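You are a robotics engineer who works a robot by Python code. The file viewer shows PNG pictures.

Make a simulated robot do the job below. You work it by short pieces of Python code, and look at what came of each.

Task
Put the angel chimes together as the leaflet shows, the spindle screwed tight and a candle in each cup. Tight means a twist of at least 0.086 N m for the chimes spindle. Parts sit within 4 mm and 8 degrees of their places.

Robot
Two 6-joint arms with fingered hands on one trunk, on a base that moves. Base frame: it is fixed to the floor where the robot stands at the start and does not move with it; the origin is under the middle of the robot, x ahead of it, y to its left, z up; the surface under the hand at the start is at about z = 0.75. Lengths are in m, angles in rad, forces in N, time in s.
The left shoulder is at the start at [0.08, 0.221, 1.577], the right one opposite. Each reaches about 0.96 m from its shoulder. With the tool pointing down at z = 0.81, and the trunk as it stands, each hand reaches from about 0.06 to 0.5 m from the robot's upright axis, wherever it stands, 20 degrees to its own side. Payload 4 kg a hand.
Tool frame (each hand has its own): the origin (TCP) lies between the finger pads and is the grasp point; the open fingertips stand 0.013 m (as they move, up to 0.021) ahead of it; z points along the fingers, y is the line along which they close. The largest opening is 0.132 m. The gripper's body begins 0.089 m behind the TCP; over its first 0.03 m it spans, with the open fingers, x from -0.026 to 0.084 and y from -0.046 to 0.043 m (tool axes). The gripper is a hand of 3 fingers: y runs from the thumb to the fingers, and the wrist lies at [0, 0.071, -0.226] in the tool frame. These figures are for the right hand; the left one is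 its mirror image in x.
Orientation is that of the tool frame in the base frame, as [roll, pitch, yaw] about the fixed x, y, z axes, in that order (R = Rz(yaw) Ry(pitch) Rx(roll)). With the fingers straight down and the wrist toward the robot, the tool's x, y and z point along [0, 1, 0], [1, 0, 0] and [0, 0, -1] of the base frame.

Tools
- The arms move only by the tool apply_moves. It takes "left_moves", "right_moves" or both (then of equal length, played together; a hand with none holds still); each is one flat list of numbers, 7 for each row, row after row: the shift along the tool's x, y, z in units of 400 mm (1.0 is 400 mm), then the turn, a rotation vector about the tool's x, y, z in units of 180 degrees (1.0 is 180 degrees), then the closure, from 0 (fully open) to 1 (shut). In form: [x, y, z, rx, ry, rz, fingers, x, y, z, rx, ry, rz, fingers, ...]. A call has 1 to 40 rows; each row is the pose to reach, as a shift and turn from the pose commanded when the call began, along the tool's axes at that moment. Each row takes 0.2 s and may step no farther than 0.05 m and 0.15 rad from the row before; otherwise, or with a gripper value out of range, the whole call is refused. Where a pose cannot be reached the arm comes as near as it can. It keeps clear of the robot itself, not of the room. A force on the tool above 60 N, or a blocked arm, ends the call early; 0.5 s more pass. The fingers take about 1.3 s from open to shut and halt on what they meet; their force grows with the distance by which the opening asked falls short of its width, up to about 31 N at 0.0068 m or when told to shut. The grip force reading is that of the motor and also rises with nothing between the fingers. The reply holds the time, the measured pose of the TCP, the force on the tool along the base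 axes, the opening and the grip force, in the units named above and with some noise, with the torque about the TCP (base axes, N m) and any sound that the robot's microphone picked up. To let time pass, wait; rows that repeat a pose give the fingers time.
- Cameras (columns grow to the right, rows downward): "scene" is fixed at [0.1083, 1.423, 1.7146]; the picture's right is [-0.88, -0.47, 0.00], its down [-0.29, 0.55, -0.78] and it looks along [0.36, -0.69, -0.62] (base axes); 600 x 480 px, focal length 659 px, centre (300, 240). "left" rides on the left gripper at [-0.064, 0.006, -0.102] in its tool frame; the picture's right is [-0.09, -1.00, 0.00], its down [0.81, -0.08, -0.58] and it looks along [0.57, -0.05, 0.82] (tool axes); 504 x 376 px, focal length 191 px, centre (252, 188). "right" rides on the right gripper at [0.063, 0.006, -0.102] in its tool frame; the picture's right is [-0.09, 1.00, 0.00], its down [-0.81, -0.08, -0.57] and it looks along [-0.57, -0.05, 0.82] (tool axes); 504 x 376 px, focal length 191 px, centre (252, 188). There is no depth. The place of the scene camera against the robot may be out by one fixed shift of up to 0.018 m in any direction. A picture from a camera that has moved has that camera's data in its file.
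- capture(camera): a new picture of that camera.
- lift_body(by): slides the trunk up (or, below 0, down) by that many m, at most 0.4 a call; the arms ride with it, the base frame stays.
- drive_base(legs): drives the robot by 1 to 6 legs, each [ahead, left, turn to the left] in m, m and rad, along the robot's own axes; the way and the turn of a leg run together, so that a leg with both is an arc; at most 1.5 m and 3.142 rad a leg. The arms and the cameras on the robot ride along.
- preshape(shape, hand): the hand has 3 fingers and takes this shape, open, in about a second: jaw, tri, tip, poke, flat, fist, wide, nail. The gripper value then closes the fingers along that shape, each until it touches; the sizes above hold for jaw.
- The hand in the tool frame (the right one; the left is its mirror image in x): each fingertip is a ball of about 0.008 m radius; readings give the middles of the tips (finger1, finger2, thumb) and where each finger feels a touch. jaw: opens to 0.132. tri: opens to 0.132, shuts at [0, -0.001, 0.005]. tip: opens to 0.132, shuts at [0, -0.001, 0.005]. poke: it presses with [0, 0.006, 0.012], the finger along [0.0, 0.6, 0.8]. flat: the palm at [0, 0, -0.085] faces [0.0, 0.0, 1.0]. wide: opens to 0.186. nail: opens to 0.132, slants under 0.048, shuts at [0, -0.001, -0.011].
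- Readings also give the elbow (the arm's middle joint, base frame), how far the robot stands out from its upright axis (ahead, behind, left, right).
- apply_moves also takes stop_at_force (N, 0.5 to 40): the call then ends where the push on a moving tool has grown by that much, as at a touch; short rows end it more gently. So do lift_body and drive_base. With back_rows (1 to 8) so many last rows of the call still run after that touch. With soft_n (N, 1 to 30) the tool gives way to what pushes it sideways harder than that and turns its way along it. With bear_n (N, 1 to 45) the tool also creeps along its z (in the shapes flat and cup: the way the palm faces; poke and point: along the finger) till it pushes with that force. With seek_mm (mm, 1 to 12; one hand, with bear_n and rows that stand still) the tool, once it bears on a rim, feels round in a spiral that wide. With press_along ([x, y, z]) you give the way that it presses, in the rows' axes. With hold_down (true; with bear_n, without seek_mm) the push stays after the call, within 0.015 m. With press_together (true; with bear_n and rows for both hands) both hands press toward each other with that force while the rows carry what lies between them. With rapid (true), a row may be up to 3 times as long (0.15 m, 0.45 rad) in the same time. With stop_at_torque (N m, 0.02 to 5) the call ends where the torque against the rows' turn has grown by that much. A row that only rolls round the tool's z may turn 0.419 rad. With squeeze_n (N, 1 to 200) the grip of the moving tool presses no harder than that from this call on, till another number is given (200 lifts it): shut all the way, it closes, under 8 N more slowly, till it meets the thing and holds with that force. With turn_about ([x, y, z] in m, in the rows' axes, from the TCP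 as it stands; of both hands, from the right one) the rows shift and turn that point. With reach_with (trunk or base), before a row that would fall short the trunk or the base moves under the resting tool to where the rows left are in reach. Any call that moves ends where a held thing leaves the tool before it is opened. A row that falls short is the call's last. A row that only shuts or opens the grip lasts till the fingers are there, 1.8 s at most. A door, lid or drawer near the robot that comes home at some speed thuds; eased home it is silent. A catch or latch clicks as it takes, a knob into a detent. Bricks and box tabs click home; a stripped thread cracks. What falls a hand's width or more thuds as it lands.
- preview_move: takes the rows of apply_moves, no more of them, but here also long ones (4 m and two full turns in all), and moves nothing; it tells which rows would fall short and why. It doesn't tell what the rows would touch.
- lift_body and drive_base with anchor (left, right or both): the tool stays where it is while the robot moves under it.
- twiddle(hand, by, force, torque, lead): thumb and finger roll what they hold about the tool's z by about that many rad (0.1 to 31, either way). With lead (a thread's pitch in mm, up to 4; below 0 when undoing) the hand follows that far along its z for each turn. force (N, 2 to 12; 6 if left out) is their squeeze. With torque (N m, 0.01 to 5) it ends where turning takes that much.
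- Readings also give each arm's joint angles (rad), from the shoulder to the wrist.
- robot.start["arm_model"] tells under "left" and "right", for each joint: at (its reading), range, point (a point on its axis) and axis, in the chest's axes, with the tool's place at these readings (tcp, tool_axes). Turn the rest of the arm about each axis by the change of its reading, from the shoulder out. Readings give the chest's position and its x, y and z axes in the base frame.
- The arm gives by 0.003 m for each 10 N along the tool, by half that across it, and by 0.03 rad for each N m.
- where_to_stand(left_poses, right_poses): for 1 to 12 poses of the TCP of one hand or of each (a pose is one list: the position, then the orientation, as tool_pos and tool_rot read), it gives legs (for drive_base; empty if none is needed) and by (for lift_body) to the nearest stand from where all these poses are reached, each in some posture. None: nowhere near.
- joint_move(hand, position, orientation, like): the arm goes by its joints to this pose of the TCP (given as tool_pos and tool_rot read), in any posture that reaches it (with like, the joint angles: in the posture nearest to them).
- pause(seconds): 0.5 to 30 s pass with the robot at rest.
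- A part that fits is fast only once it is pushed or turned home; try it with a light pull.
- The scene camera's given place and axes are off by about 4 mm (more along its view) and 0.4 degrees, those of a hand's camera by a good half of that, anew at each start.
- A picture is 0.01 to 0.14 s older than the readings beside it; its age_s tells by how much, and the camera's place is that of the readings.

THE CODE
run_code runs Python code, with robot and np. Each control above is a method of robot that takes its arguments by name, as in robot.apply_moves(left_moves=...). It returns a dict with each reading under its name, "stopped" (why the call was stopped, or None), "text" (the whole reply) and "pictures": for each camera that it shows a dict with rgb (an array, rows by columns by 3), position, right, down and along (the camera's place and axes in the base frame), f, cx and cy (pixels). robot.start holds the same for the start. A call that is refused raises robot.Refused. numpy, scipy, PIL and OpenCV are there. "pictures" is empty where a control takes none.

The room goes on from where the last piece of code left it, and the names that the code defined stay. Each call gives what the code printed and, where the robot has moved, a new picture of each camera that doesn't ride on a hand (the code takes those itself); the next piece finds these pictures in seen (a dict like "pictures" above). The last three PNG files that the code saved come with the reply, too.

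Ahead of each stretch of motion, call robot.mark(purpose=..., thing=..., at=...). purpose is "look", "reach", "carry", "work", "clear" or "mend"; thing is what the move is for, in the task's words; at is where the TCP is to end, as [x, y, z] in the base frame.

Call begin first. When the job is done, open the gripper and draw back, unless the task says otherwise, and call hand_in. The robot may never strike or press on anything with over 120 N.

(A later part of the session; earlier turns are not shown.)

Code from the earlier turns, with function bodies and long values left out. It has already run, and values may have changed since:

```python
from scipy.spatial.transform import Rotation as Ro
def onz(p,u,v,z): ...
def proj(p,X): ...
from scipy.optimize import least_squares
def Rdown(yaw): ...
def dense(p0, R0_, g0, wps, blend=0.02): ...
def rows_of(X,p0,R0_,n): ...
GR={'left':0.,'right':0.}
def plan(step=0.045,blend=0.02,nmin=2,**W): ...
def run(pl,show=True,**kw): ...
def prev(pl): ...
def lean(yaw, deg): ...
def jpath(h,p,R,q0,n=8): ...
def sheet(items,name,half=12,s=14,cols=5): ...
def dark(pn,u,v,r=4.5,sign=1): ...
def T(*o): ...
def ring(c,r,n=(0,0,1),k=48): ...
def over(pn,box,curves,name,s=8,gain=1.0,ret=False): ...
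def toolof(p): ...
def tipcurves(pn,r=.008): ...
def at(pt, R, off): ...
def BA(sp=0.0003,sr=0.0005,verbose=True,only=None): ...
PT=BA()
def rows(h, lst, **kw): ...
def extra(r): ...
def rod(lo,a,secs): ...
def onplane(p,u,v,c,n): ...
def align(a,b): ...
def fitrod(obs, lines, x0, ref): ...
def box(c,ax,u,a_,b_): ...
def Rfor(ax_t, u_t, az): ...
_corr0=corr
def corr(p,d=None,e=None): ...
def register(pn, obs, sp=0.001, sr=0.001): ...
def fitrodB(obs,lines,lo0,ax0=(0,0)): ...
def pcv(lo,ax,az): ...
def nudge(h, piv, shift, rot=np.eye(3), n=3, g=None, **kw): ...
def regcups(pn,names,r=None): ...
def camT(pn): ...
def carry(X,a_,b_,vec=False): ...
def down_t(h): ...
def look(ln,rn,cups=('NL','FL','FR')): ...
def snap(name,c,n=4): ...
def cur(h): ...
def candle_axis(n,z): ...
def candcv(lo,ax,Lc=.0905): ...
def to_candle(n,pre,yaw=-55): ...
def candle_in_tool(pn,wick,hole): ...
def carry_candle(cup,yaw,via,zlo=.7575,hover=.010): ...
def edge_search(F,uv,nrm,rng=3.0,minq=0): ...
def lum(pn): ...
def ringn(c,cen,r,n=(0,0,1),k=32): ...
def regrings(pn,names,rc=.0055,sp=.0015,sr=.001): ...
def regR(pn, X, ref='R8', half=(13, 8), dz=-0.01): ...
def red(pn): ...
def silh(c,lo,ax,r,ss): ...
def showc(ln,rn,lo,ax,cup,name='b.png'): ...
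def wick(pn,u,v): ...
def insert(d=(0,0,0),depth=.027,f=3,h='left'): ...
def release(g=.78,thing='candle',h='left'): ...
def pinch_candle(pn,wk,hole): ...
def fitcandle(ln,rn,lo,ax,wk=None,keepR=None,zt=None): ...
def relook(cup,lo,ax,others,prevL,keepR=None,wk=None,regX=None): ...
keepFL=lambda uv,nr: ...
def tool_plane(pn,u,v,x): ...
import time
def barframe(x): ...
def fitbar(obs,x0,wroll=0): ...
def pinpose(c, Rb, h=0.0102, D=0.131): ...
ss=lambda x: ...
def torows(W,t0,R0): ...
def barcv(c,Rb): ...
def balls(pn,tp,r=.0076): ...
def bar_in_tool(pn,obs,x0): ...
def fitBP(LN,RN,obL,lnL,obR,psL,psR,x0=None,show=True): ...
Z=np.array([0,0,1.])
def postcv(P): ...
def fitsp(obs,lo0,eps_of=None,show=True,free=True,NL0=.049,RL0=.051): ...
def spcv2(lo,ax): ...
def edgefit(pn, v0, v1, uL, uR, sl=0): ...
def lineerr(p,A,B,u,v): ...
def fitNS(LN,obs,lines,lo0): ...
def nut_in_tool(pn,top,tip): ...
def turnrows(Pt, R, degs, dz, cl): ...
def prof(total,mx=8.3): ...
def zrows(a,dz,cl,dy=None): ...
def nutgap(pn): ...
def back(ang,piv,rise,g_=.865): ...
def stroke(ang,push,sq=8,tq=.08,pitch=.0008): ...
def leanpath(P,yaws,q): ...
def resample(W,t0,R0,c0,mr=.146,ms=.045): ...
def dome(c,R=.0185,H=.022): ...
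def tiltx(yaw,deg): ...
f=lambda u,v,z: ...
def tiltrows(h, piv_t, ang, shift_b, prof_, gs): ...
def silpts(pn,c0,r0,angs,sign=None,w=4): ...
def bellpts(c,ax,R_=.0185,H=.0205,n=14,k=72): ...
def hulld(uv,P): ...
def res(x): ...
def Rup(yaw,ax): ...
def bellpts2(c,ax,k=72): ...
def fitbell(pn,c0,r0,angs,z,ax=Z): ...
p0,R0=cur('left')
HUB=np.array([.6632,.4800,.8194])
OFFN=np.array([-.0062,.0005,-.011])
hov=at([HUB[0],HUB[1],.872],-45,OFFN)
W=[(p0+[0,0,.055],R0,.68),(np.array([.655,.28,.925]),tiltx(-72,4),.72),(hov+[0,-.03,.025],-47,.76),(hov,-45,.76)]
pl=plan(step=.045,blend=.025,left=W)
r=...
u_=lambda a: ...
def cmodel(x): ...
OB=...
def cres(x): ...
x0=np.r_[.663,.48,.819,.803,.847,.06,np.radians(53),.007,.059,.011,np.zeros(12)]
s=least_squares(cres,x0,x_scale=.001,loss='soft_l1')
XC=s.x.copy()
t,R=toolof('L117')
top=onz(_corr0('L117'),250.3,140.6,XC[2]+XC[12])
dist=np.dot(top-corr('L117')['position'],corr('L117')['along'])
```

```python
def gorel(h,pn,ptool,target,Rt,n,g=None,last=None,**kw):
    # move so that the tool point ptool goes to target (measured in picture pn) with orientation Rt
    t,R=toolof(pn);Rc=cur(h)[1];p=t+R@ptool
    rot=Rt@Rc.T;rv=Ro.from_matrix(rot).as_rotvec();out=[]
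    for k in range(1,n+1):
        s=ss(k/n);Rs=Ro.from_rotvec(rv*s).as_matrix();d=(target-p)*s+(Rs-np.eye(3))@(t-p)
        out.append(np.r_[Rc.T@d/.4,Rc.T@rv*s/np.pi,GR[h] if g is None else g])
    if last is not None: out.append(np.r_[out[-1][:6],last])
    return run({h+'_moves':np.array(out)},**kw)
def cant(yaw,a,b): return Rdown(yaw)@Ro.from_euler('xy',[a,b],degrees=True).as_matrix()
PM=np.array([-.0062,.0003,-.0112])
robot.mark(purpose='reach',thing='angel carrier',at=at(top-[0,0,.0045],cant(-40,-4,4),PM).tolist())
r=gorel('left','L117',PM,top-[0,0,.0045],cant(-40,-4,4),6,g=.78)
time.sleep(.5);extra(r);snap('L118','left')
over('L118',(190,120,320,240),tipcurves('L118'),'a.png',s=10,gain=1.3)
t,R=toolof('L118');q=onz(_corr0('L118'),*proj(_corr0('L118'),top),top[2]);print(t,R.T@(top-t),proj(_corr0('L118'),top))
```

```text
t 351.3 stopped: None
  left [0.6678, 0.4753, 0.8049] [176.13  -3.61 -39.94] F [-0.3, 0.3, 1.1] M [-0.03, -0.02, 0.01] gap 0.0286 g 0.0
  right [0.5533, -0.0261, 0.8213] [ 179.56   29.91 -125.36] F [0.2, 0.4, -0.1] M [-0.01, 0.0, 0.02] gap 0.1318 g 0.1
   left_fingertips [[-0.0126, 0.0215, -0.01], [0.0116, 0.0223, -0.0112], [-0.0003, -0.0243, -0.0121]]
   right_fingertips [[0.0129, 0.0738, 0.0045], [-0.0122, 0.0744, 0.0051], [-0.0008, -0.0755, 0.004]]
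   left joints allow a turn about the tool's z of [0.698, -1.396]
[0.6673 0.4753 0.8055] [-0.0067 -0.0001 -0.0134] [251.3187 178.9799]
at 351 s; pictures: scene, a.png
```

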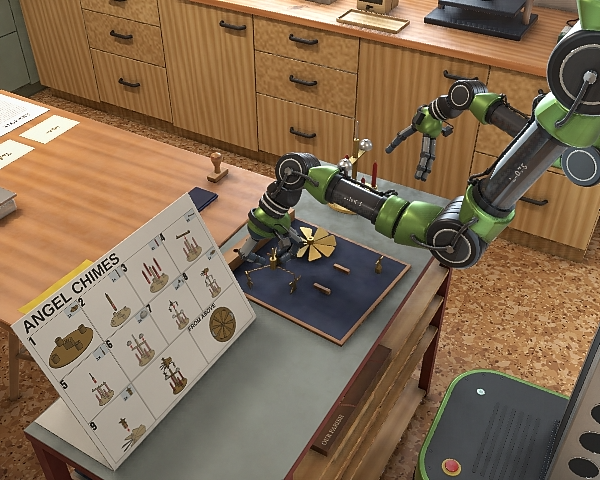

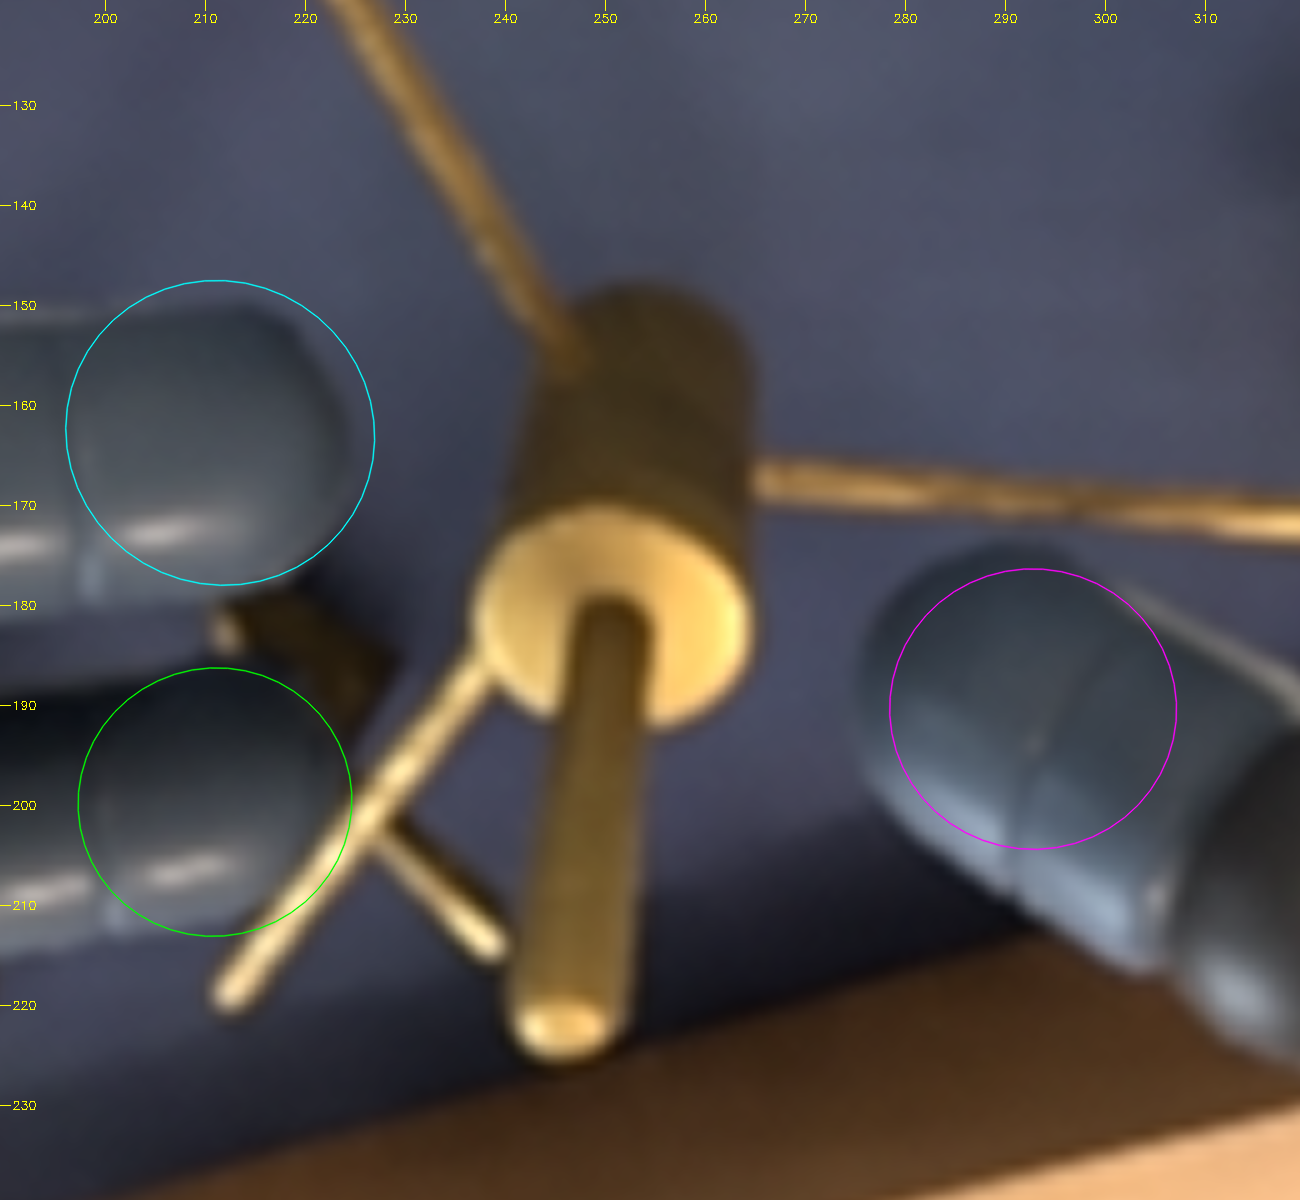

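```python
over('L118',(150,50,380,250),[],'a.png',s=6,gain=1.3)
p=_corr0('L117');za=.8033
E=[onz(p,u,v,za) for u,v in [(319.3,130.9),(205.2,66),(224.3,184.3)]];c0=np.r_[top[:2],za]
print([(np.linalg.norm(e-c0).round(4),np.degrees(np.arctan2(*(e-c0)[1::-1])).round(1)) for e in E],np.mean(E,0),c0)
```

```text
[(np.float64(0.0571), np.float64(52.4)), (np.float64(0.0569), np.float64(173.0)), (np.float64(0.0576), np.float64(-66.9))] [0.6625 0.4806 0.8033] [0.6622 0.4808 0.8033]
at 351 s; pictures: a.png
```

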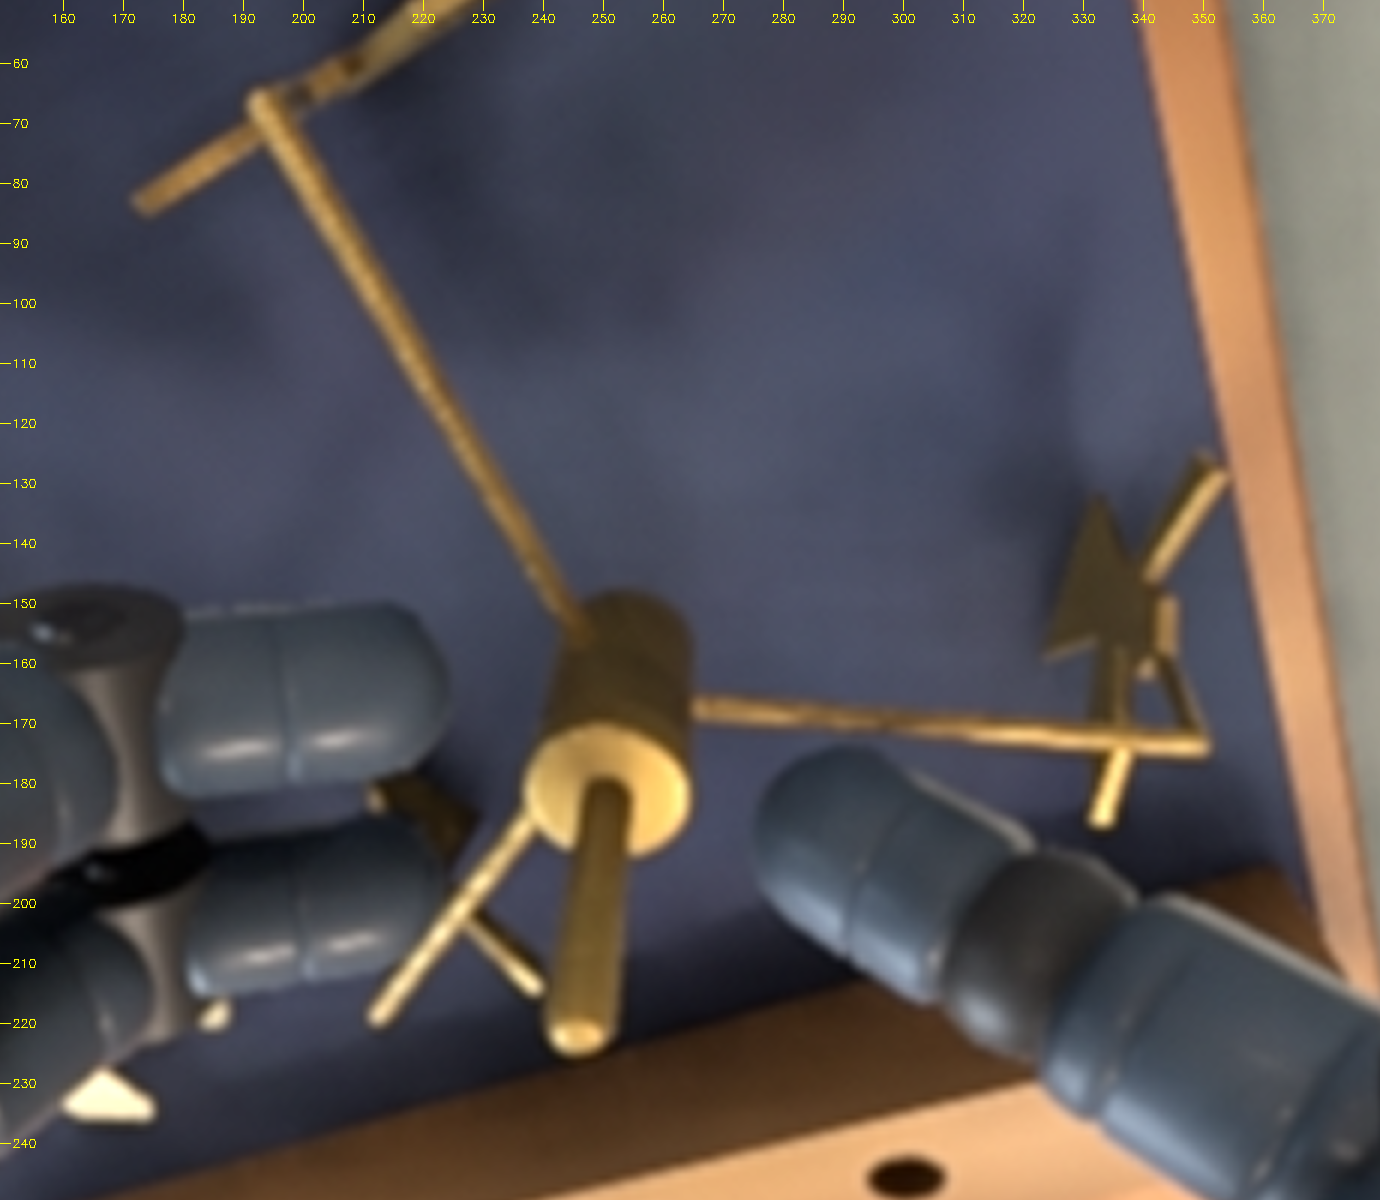

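```python
CM={'e0':.0572*u_(0),'e1':.0572*u_(2*np.pi/3),'e2':.0572*u_(4*np.pi/3),'top':np.array([0,0,.015]),'pin':np.array([0,0,.043])}
def fitbody(pn,M,ob,R0,c0,fixz=False):
    p=_corr0(pn)
    def rs(x):
        Rm=Ro.from_rotvec(x[3:]).as_matrix()@R0
        o=np.concatenate([proj(p,x[:3]+Rm@M[k])-uv for k,uv in ob.items()])
        return np.r_[o,x[3:5]*(1000 if fixz else 0)]
    s=least_squares(rs,np.r_[c0,0,0,0],x_scale=[.001]*3+[.01]*3);print('res',rs(s.x).round(1))
    return s.x[:3],Ro.from_rotvec(s.x[3:]).as_matrix()@R0
Rz_=lambda d:Ro.from_euler('z',d,degrees=True).as_matrix()
for pn,ob in [('L117',{'e0':(319.3,130.9),'e1':(205.2,66),'e2':(224.3,184.3),'top':(250.3,140.6),'pin':(250,157.5)}),('L118',{'e0':(350,173.8),'e1':(192.7,66.3),'e2':(212.5,219),'top':(250.8,181.3),'pin':(245.7,222)})]:
    c,Rm=fitbody(pn,CM,ob,Rz_(52.8),c0);t,R=toolof(pn)
    print(pn,c,Rm[:,2],'tool: arms',R.T@(c-t),'top',R.T@(c+Rm@CM['top']-t),'axis',R.T@Rm[:,2],'dz',c[2]-t[2])
```

```text
res [ 0.1 -0.1  0.   0.  -0.1 -0.1 -0.   0.3  0.  -0.1 -0.  -0. ]
L117 [0.6624 0.4806 0.8033] [-0.0011  0.0011  1.    ] tool: arms [-0.0062  0.0007  0.0561] top [-0.0062  0.0007  0.0411] axis [ 0.0006  0.0005 -1.    ] dz -0.05613901165400681
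res [-0.   0.  -0.1 -0.1  0.1 -0.1  0.   0.5  0.1 -0.3 -0.   0. ]
L118 [0.6627 0.4803 0.805 ] [0.0012 0.0023 1.    ] tool: arms [-0.0068 -0.0009  0.    ] top [-0.0058  0.0001 -0.0149] axis [ 0.0616  0.0679 -0.9958] dz -0.0005039211623257822
at 351 s; pictures: none, as the robot has not moved
```

```python
robot.mark(purpose='reach',thing='angel carrier',at=[0.6678,0.4753,0.8045])
r=rows('left',[([0,0,-.0005],1.0)],squeeze_n=9);time.sleep(.6);extra(r);snap('L119','left')
ok=r['left_gripper_force']>6
if ok:
    robot.mark(purpose='carry',thing='angel carrier',at=[0.6678,0.4753,0.82])
    r=rows('left',[([0,0,z],1.0) for z in [.004,.010,.015]]);time.sleep(.7);extra(r)
snap('L120','left')
over('L119',(150,40,380,250),tipcurves('L119'),'a.png',s=5,gain=1.3)
over('L120',(150,40,380,250),[],'b.png',s=6,gain=1.3)
```

```text
t 352.7 stopped: None
  left [0.6664, 0.4742, 0.8033] [176.13  -3.61 -39.94] F [-0.1, -0.8, 0.3] M [0.05, 0.01, 0.02] gap 0.0065 g 4.6
  right [0.5534, -0.0261, 0.8212] [ 179.56   29.91 -125.36] F [-0.6, 0.1, -0.1] M [-0.03, -0.01, 0.03] gap 0.1318 g 0.1
   left_fingertips [[-0.0119, 0.0109, -0.0097], [0.0129, 0.0058, -0.0114], [0.0002, -0.0151, -0.0111]]
   left_touch [[-0.0102, 0.0057, -0.0111], None, [-0.003, -0.008, -0.0108]]
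   right_fingertips [[0.0129, 0.0738, 0.0045], [-0.0122, 0.0744, 0.0051], [-0.0008, -0.0755, 0.004]]
   left joints allow a turn about the tool's z of [0.698, -1.396]
at 353 s; pictures: scene, a.png, b.png
```

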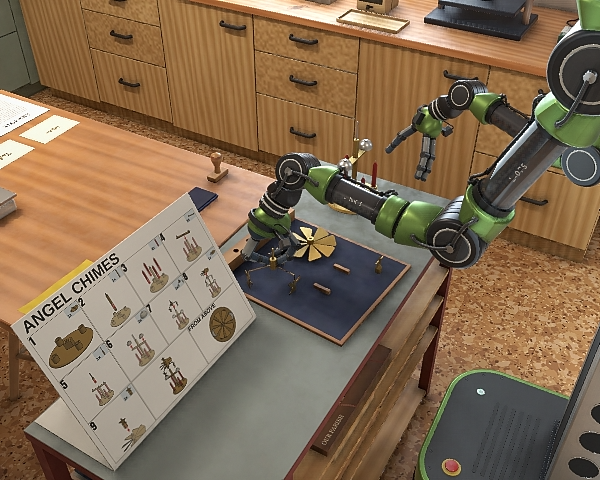

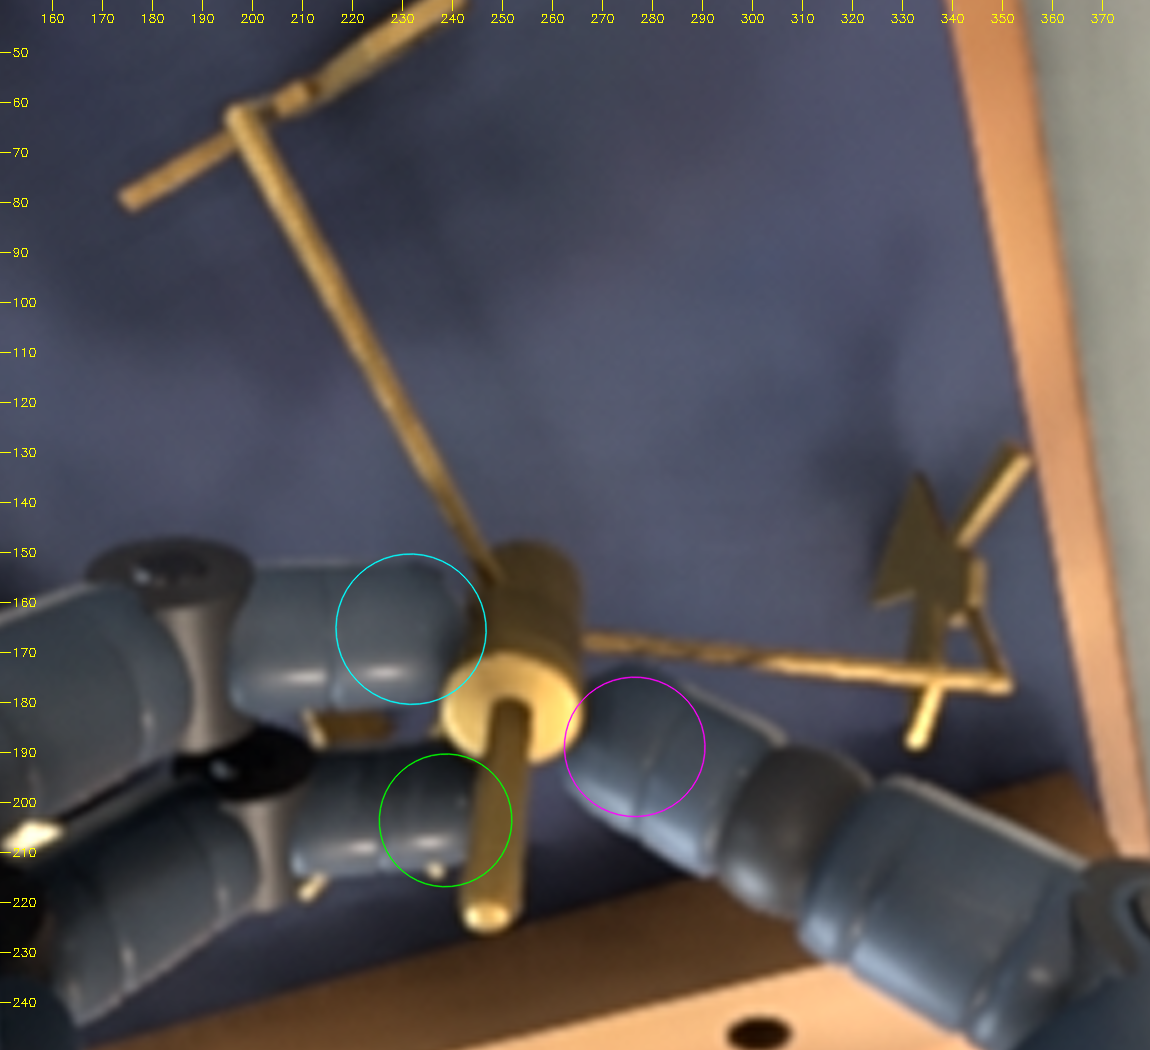

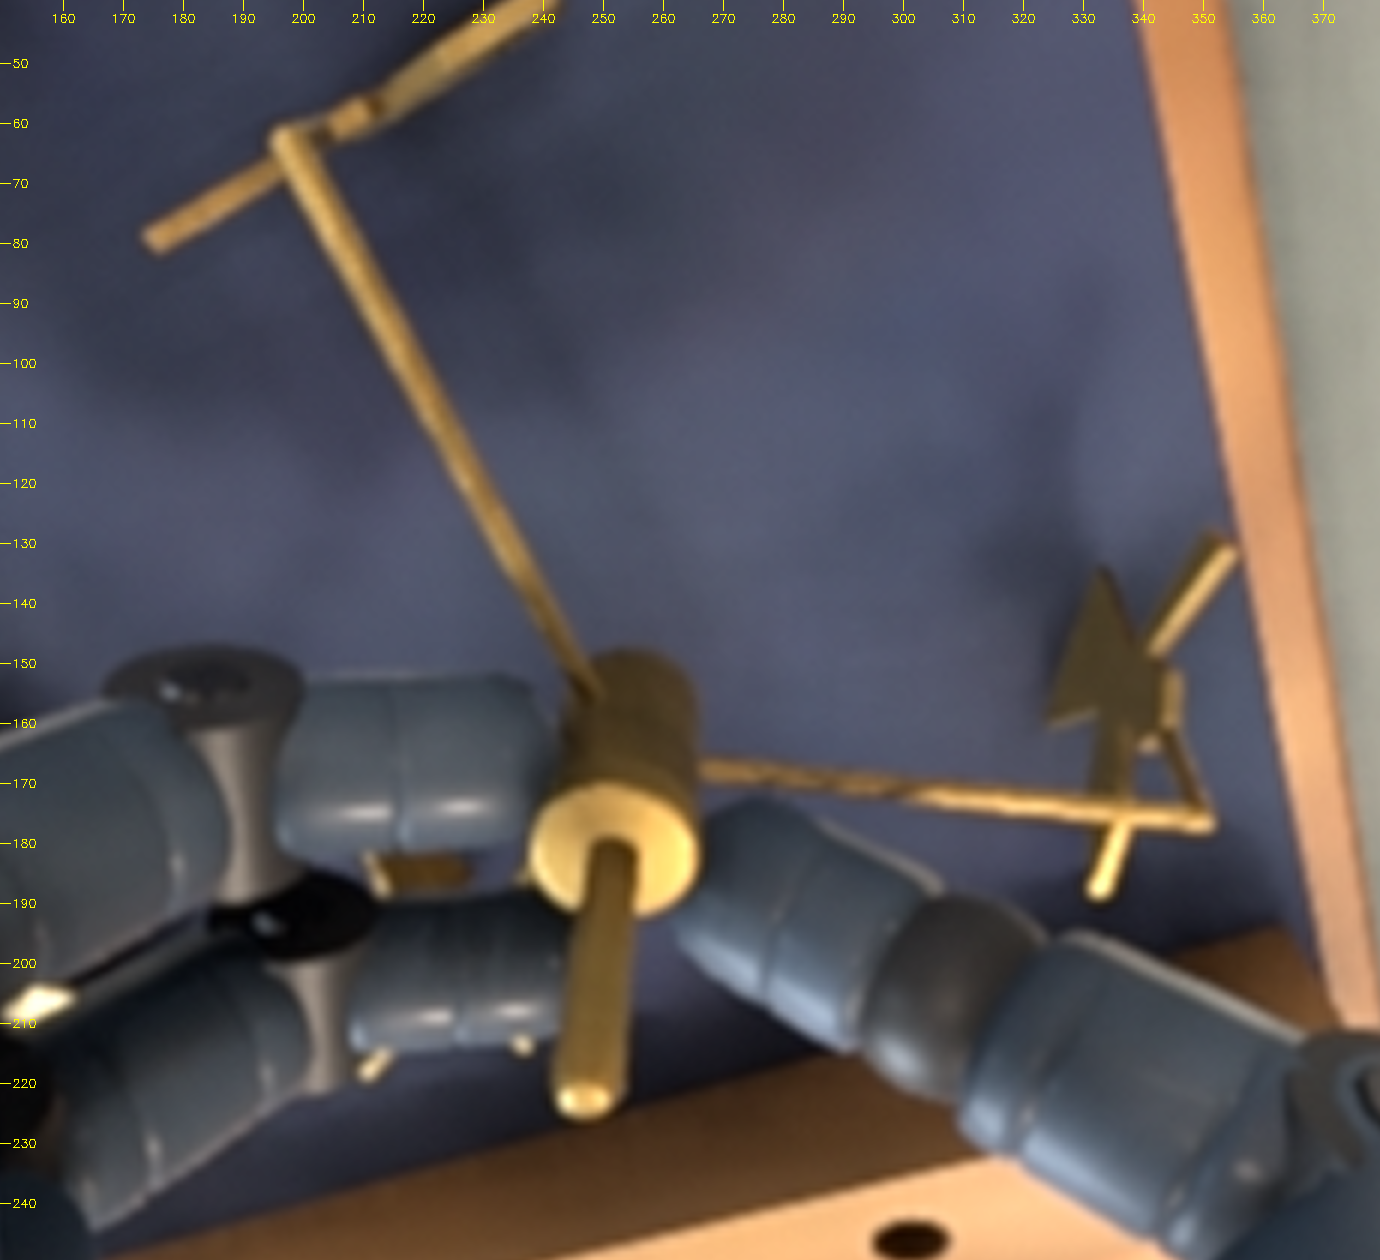

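```python
robot.mark(purpose='carry',thing='angel carrier',at=[0.6678,0.4753,0.82])
r=rows('left',[([0,0,z],1.0) for z in [.003,.009,.015]]);time.sleep(.7);extra(r)
snap('L121','left')
over('L121',(150,40,380,250),[],'b.png',s=6,gain=1.3)
```

```text
t 353.9 stopped: None
  left [0.6674, 0.4757, 0.8163] [176.13  -3.61 -39.94] F [0.9, 0.0, -0.5] M [0.01, 0.0, 0.01] gap 0.0053 g 6.3
  right [0.5533, -0.0261, 0.8212] [ 179.56   29.91 -125.36] F [-0.7, 0.3, 0.9] M [0.0, -0.02, 0.01] gap 0.1318 g 0.0
   left_fingertips [[-0.0119, 0.0109, -0.0097], [0.0119, 0.0054, -0.0122], [-0.0002, -0.0129, -0.0123]]
   left_touch [[-0.01, 0.0059, -0.011], None, [-0.003, -0.0074, -0.0115]]
   right_fingertips [[0.0129, 0.0738, 0.0045], [-0.0122, 0.0744, 0.0051], [-0.0008, -0.0755, 0.004]]
   left joints allow a turn about the tool's z of [0.698, -1.222]
at 354 s; pictures: scene, b.png
```

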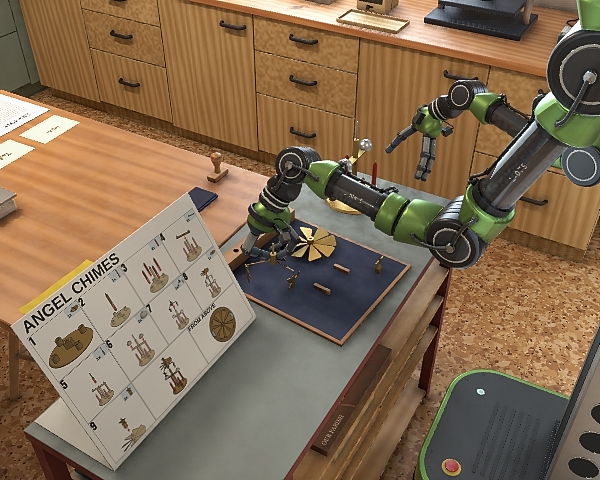

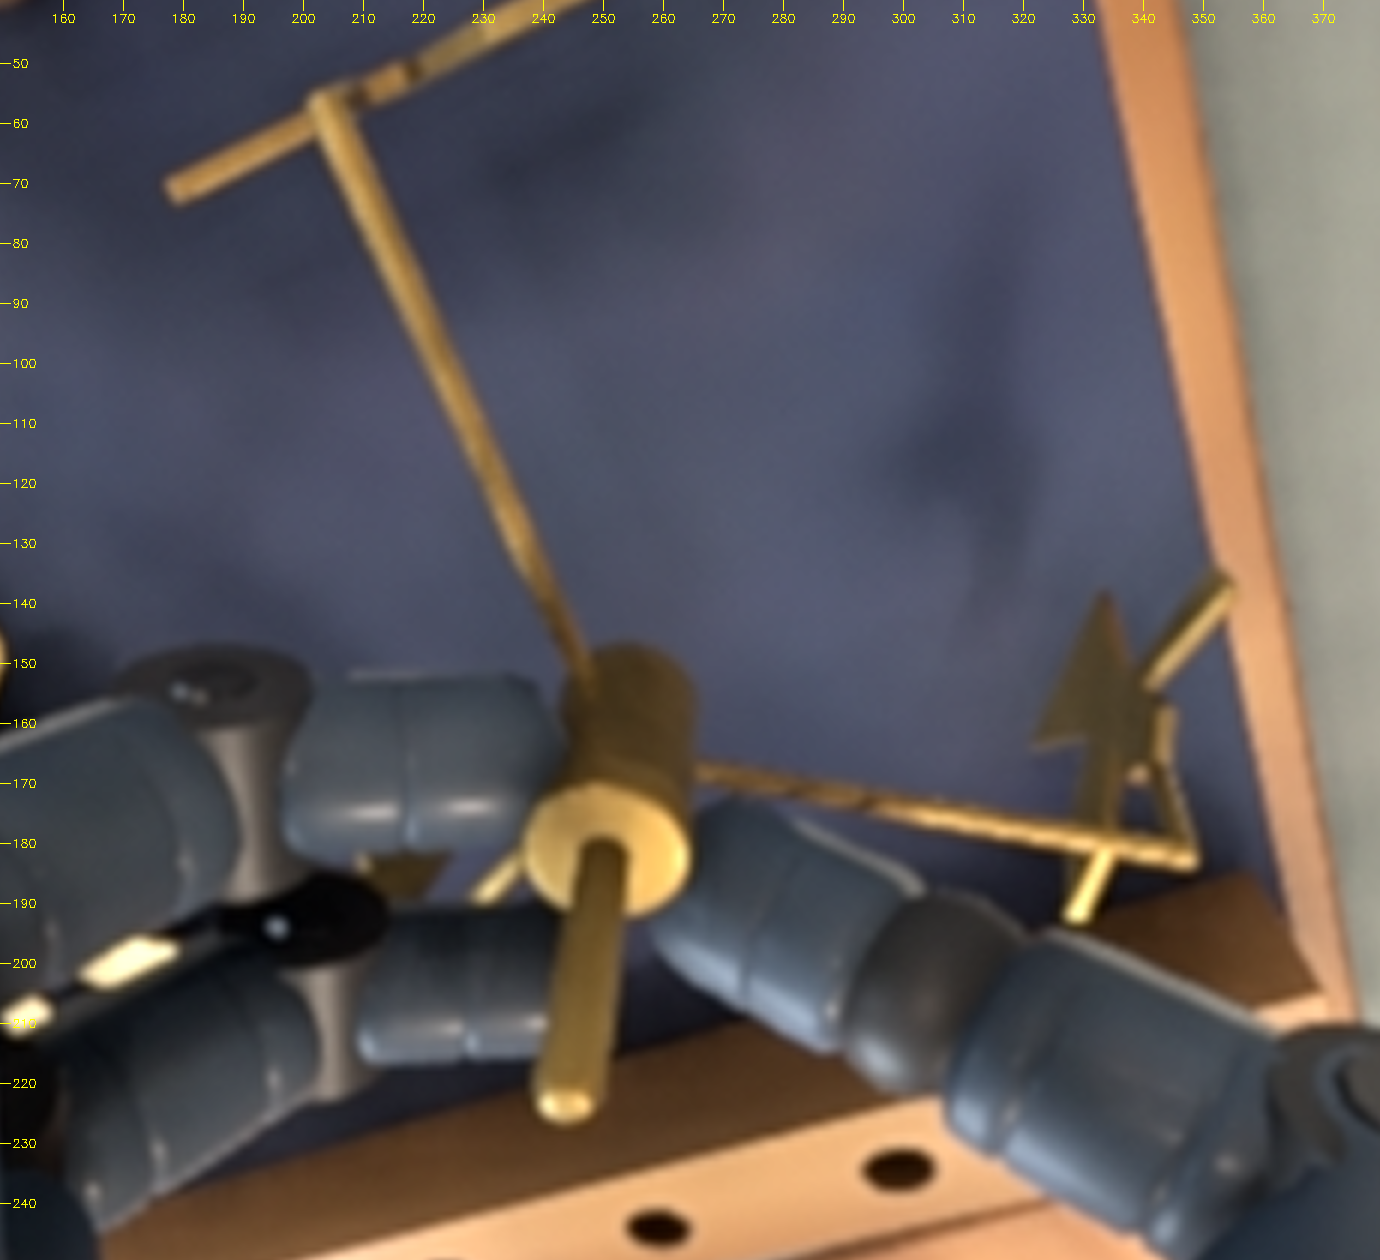

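```python
ob={'e0':(348,182.7),'e1':(203.7,56),'top':(250.7,181.5),'pin':(243.7,223.7)}
c,Rm=fitbody('L121',CM,ob,Rz_(48),c0+[0,0,.013]);t,R=toolof('L121')
CM['bot']=np.array([0,0,-.0095]);HB_=R.T@(c+Rm@CM['bot']-t);AXC=R.T@Rm[:,2];print(c,Rm[:,2],HB_,AXC)
ROD=np.array([.6455,.0962,.972])
Rb=Rup(-55,AXC);p0,R0=cur('left');pr,Rr=cur('right')
W=[(p0+[-.003,-.012,.07],R0),(at([.645,.25,1.02],Rb,HB_),Rb),(at(ROD+[0,0,.048],Rb,HB_),Rb)]
pl=plan(step=.04,blend=.05,left=W,right=[(pr+[0,0,.112],Rr)]);r=prev(pl)
if 'every row is in reach' in r['text']:
    robot.mark(purpose='carry',thing='angel carrier',at=W[-1][0].tolist())
    r=run(pl);time.sleep(.8);extra(r);snap('L122','left');snap('R122','right');snap('S40','scene')
    over('L122',(150,40,380,250),[ROD],'a.png',s=6,gain=1.1)
    over('R122',(180,190,340,340),[ROD],'b.png',s=8,gain=1.1)
```

```text
res [-0. -0. -0. -0.  0.  0. -0. -0.  0.  0.]
[0.6611 0.4805 0.8185] [ 0.0206 -0.05    0.9985] [-0.0091 -0.0021  0.0087] [ 0.1102  0.0933 -0.9895]
[17, 17] every row is in reach
left fingertips at the last pose, as now bent (base frame): [[0.634, 0.094, 1.042], [0.654, 0.079, 1.046], [0.661, 0.099, 1.043]]
right fingertips at the last pose, as now bent (base frame): [[0.488, 0.01, 0.923], [0.5, 0.027, 0.935], [0.615, -0.067, 0.929]]
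t 358.4 stopped: None
  left [0.6507, 0.0886, 1.032] [174.47  -6.65 -54.49] F [0.4, -0.1, -0.3] M [0.03, 0.0, 0.01] gap 0.0039 g 9.1
  right [0.5539, -0.0263, 0.9328] [ 179.74   29.97 -125.25] F [0.1, 0.4, 0.2] M [0.0, -0.02, 0.02] gap 0.1318 g 0.0
   left_fingertips [[-0.0119, 0.0109, -0.0097], [0.0122, 0.003, -0.0132], [-0.0001, -0.0121, -0.0122]]
   left_touch [[-0.0095, 0.0058, -0.0112], None, [-0.0032, -0.0068, -0.0121]]
   right_fingertips [[0.0129, 0.0738, 0.0045], [-0.0122, 0.0744, 0.0051], [-0.0008, -0.0755, 0.004]]
   left joints allow a turn about the tool's z of [1.047, -0.524]
   right joints allow a turn about the tool's z of [1.222, -0.175]
at 358 s; pictures: scene, a.png, b.png
```

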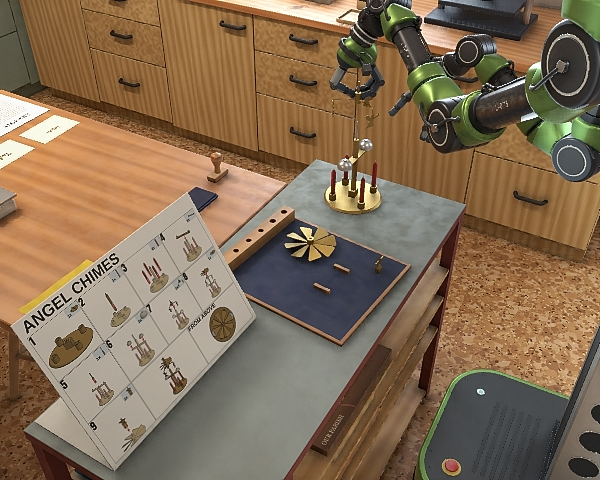

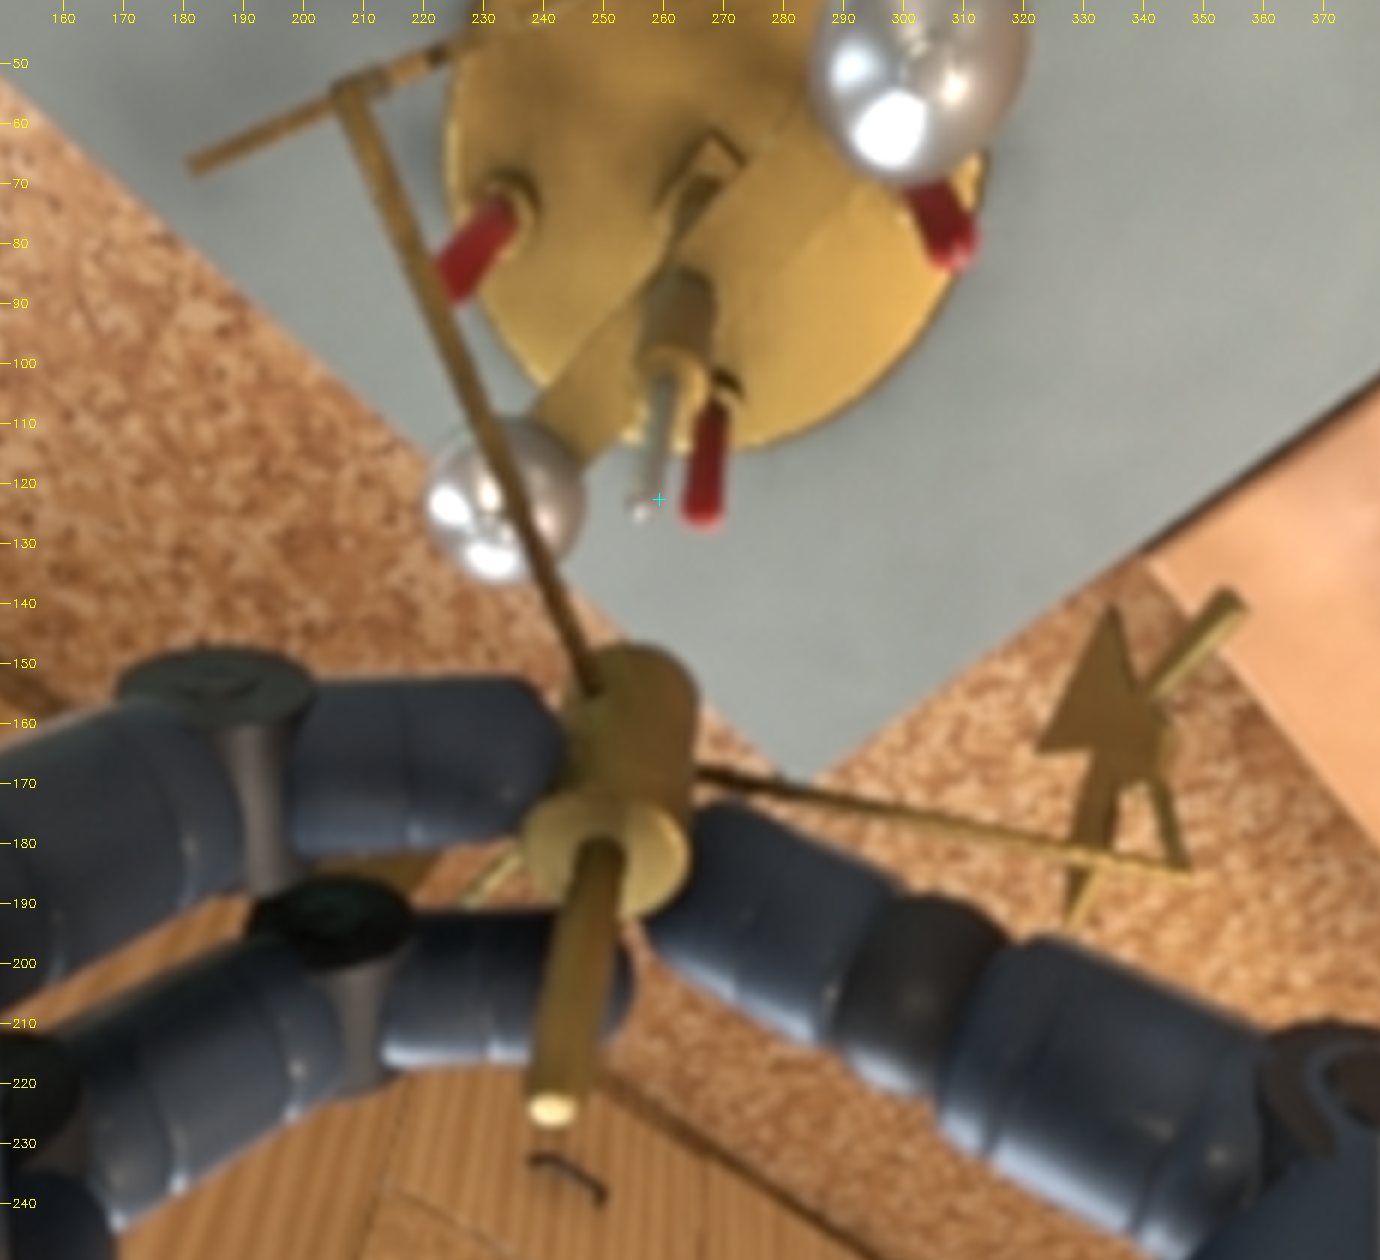

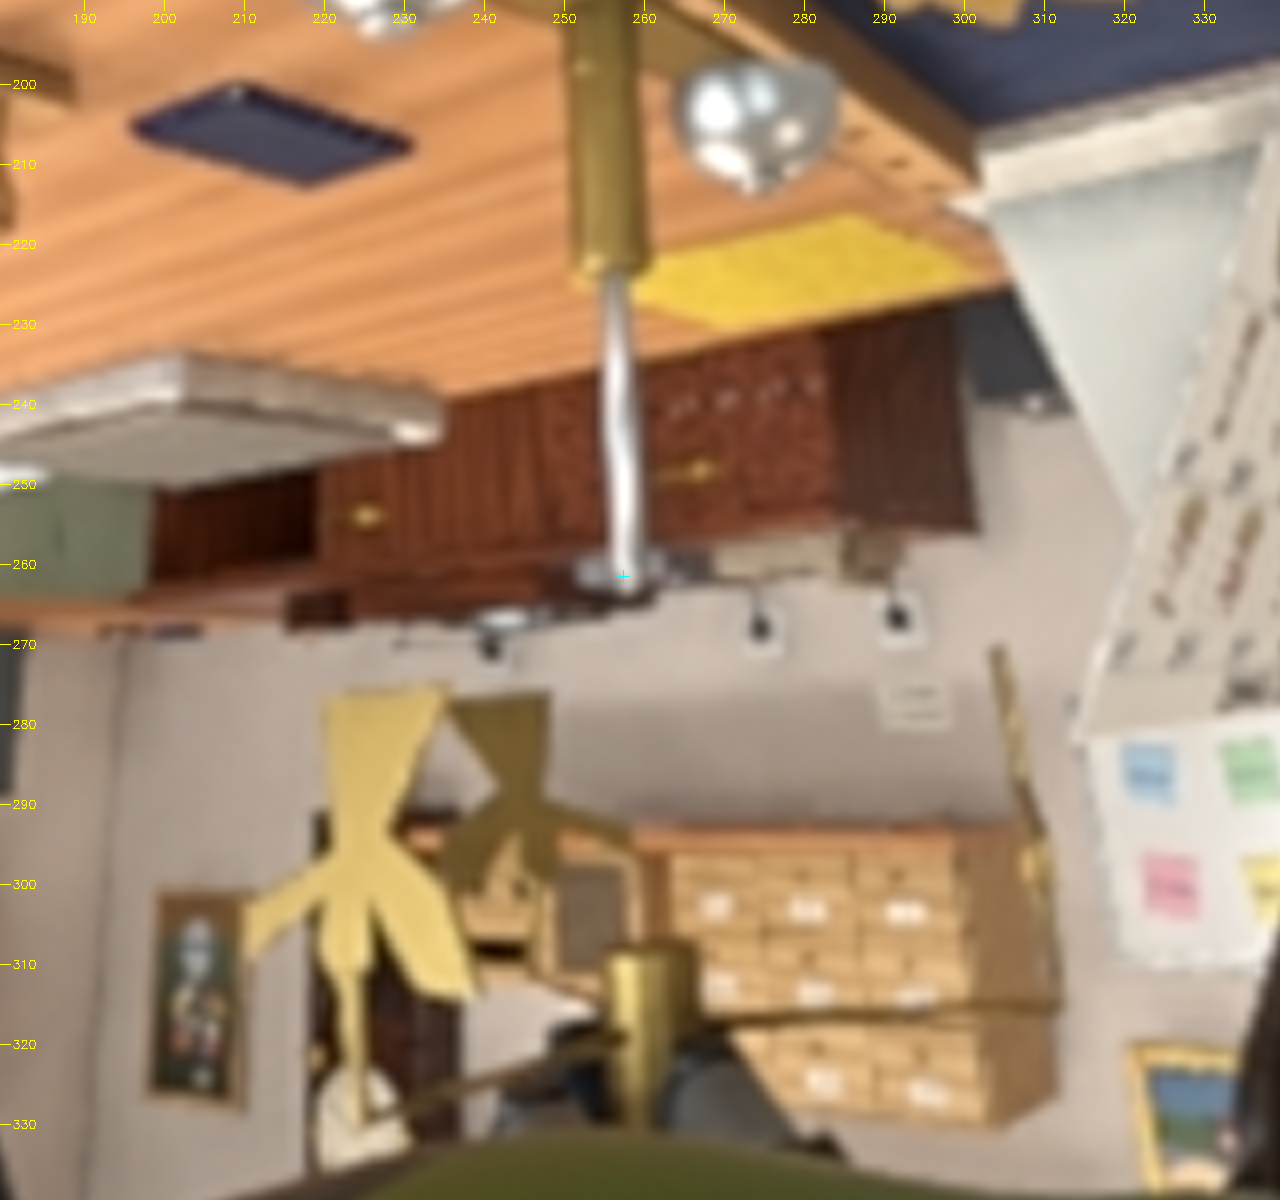

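```python
ob={'e0':(347.5,185),'e1':(207,54),'top':(250.5,182),'pin':(241.5,224.7)}
t,R=toolof('L122');c,Rm=fitbody('L122',CM,ob,Rz_(31),t+R@(HB_+AXC*.0095))
hb=c+Rm@CM['bot'];HB_=R.T@(hb-t);AXC=R.T@Rm[:,2];print(t,hb,Rm[:,2],HB_,AXC)
p=_corr0('L122');q=corr('R122')
hbR=T(('L122',*proj(p,hb)),('R122',261,308.3));print('hub bottom by both',hbR)
rod=T(('L122',256.7,123),('R122',257.7,262));print('rod',rod)
nt=T(('L122',260.5,103),('R122',256.3,223));print('nut',nt)
print('left only',onz(p,256.7,123,.9705)-hb,onz(p,260.5,103,.922)-hb)
print('right only', onplane(q,257.7,262,rod[0],u_(np.radians(52)))-onplane(q,261,308.3,rod[0],u_(np.radians(52))))
print('arm ends in R',[proj(q,c+Rm@CM[k]).round(1) for k in ['e0','e1','e2']],proj(q,hb))
over('L122',(240,90,280,135),[],'a.png',s=22,gain=1.1)
```

```text
res [-0.   0.3 -0.2  0.1  0.  -0.5  0.2  0.1  0.   0. ]
[0.6503 0.0892 1.0323] [0.6466 0.0972 1.022 ] [ 0.003  -0.0425  0.9991] [-0.0098 -0.0026  0.009 ] [ 0.1527  0.1176 -0.9812]
hub bottom by both (array([0.6459, 0.0981, 1.0229]), [[-0.1, -0.8], [-0.3, 0.2]])
rod (array([0.6439, 0.0948, 0.9726]), [[-0.0, 0.0], [0.0, -0.0]])
nut (array([0.6432, 0.0947, 0.9231]), [[-0.1, -0.5], [-0.3, 0.1]])
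left only [-0.0023 -0.0032 -0.0515] [-0.0029 -0.0031 -0.1   ]
right only [ 0.0007 -0.0006 -0.0496]
arm ends in R [array([244.5, 311.9]), array([311.7, 318. ]), array([222.3, 325.1])] [259.6622 307.6599]
at 358 s; pictures: a.png
```

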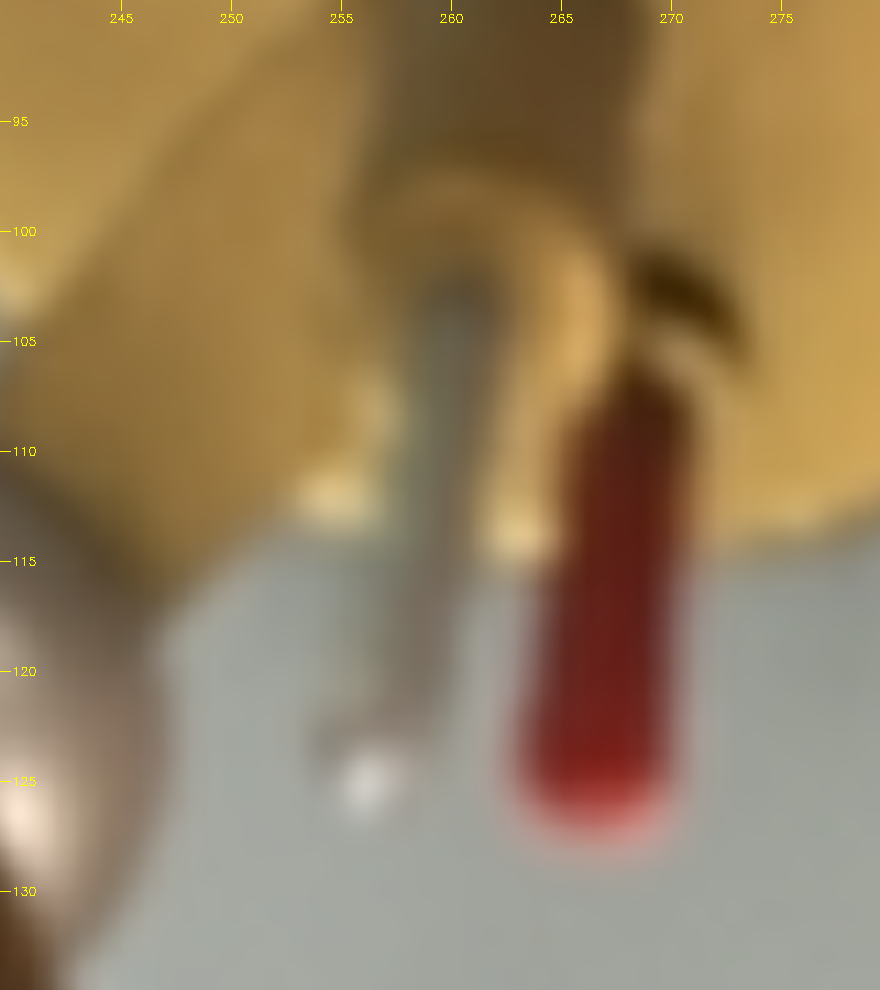

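```python
def fit2(obs,M,R0,c0,w=.5):
    names=list(obs)
    def rs(x):
        Rm=Ro.from_rotvec(x[3:6]).as_matrix()@R0;o=[]
        for i,pn in enumerate(names):
            p=_corr0(pn) if pn[0]=='L' else corr(pn);sh=x[6:8] if i else np.zeros(2)
            o+=[proj(p,x[:3]+Rm@M[k])+sh-uv for k,uv in obs[pn].items()]
        return np.r_[np.concatenate(o),x[6:8]*w]
    s=least_squares(rs,np.r_[c0,0,0,0,0,0],x_scale=[.001]*3+[.01]*3+[1,1]);print('res',rs(s.x).round(1))
    return s.x[:3],Ro.from_rotvec(s.x[3:6]).as_matrix()@R0,s.x[6:8]
CM['f1']=.0562*u_(2*np.pi/3)+[0,0,-.0455]
c,Rm,sh=fit2({'L122':ob,'R122':{'e1':(311.7,315.3),'e2':(224.6,329.6),'bot':(261,308.3),'f1':(304.3,271)}},CM,Rm,c)
hb=c+Rm@CM['bot'];HB_=R.T@(hb-t);AXC=R.T@Rm[:,2];print(hb,Rm[:,2],HB_,AXC,sh)
print(proj(p,ring(hb,.0074,Rm[:,2]))[:,1].min(),proj(p,hb))
over('L122',(225,135,285,235),[ring(hb,.0074,Rm[:,2]),ring(c+Rm@CM['top'],.0074,Rm[:,2]),ring(c+Rm@CM['pin'],.0021,Rm[:,2])],'a.png',s=11,gain=1.1)
```

```text
res [-0.   1.  -0.1 -0.2 -0.3 -0.1  0.6 -0.6  1.2  0.7 -1.3 -0.1 -0.4 -0.2  0.2 -0.2  0.6 -0.4]
[0.6467 0.0966 1.0231] [-0.0168  0.005   0.9998] [-0.0092 -0.0021  0.008 ] [ 0.103   0.1068 -0.9889] [ 1.2166 -0.75  ]
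146.4991476856584 [254.9752 157.166 ]
at 358 s; pictures: a.png
```

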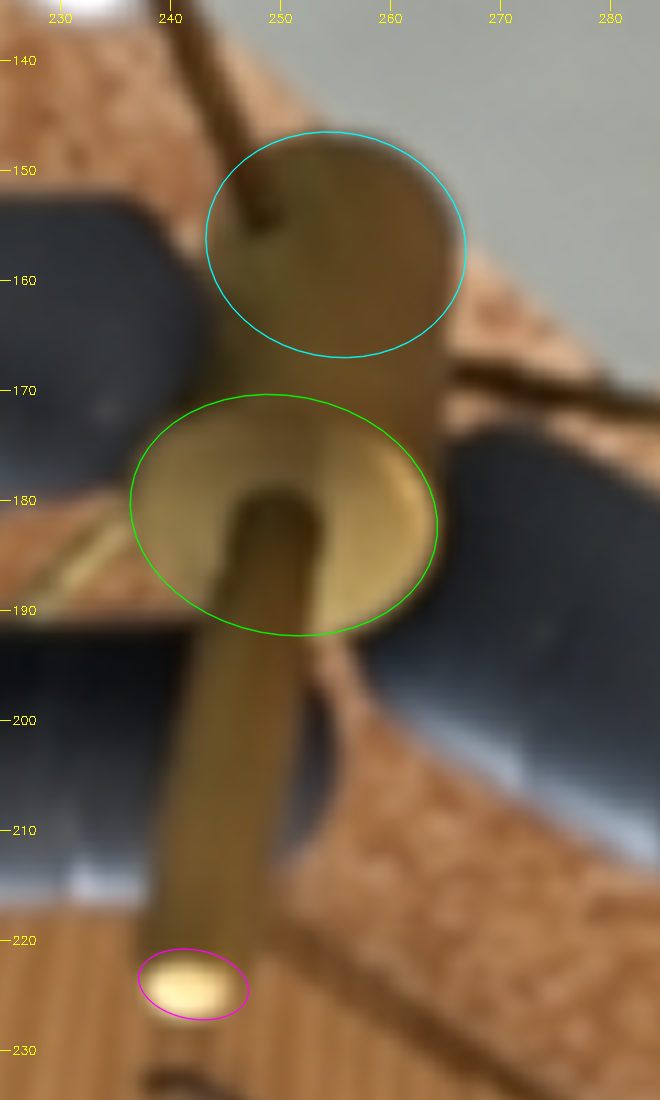

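```python
robot.mark(purpose='carry',thing='angel carrier',at=[0.6488,0.0858,0.988])
tgt=hb+[-.0018,-.0031,-.0445]
r=gorel('left','L122',HB_,tgt,align(Rm[:,2],Z)@cur('left')[1],5);time.sleep(.7)
snap('L123','left');snap('R123','right')
t,R=toolof('L123');hb=t+R@HB_;print(hb)
over('L123',(215,100,295,200),[ring(hb,.0074),np.array([hb,hb-[0,0,.06]])],'a.png',s=11,gain=1.1)
over('R123',(225,215,295,295),[],'b.png',s=14,gain=1.1)
```

```text
t 360.0 stopped: None
  left [0.6489, 0.0876, 0.9864] [173.95  -5.96 -54.37] F [0.5, 0.9, -0.2] M [0.02, 0.02, -0.03] gap 0.0039 g 8.9
  right [0.5538, -0.0262, 0.9328] [ 179.74   29.97 -125.25] F [-0.3, 0.4, 0.0] M [-0.01, 0.03, -0.01] gap 0.1318 g 0.1
[0.6455 0.0937 0.9778]
at 360 s; pictures: scene, a.png, b.png
```

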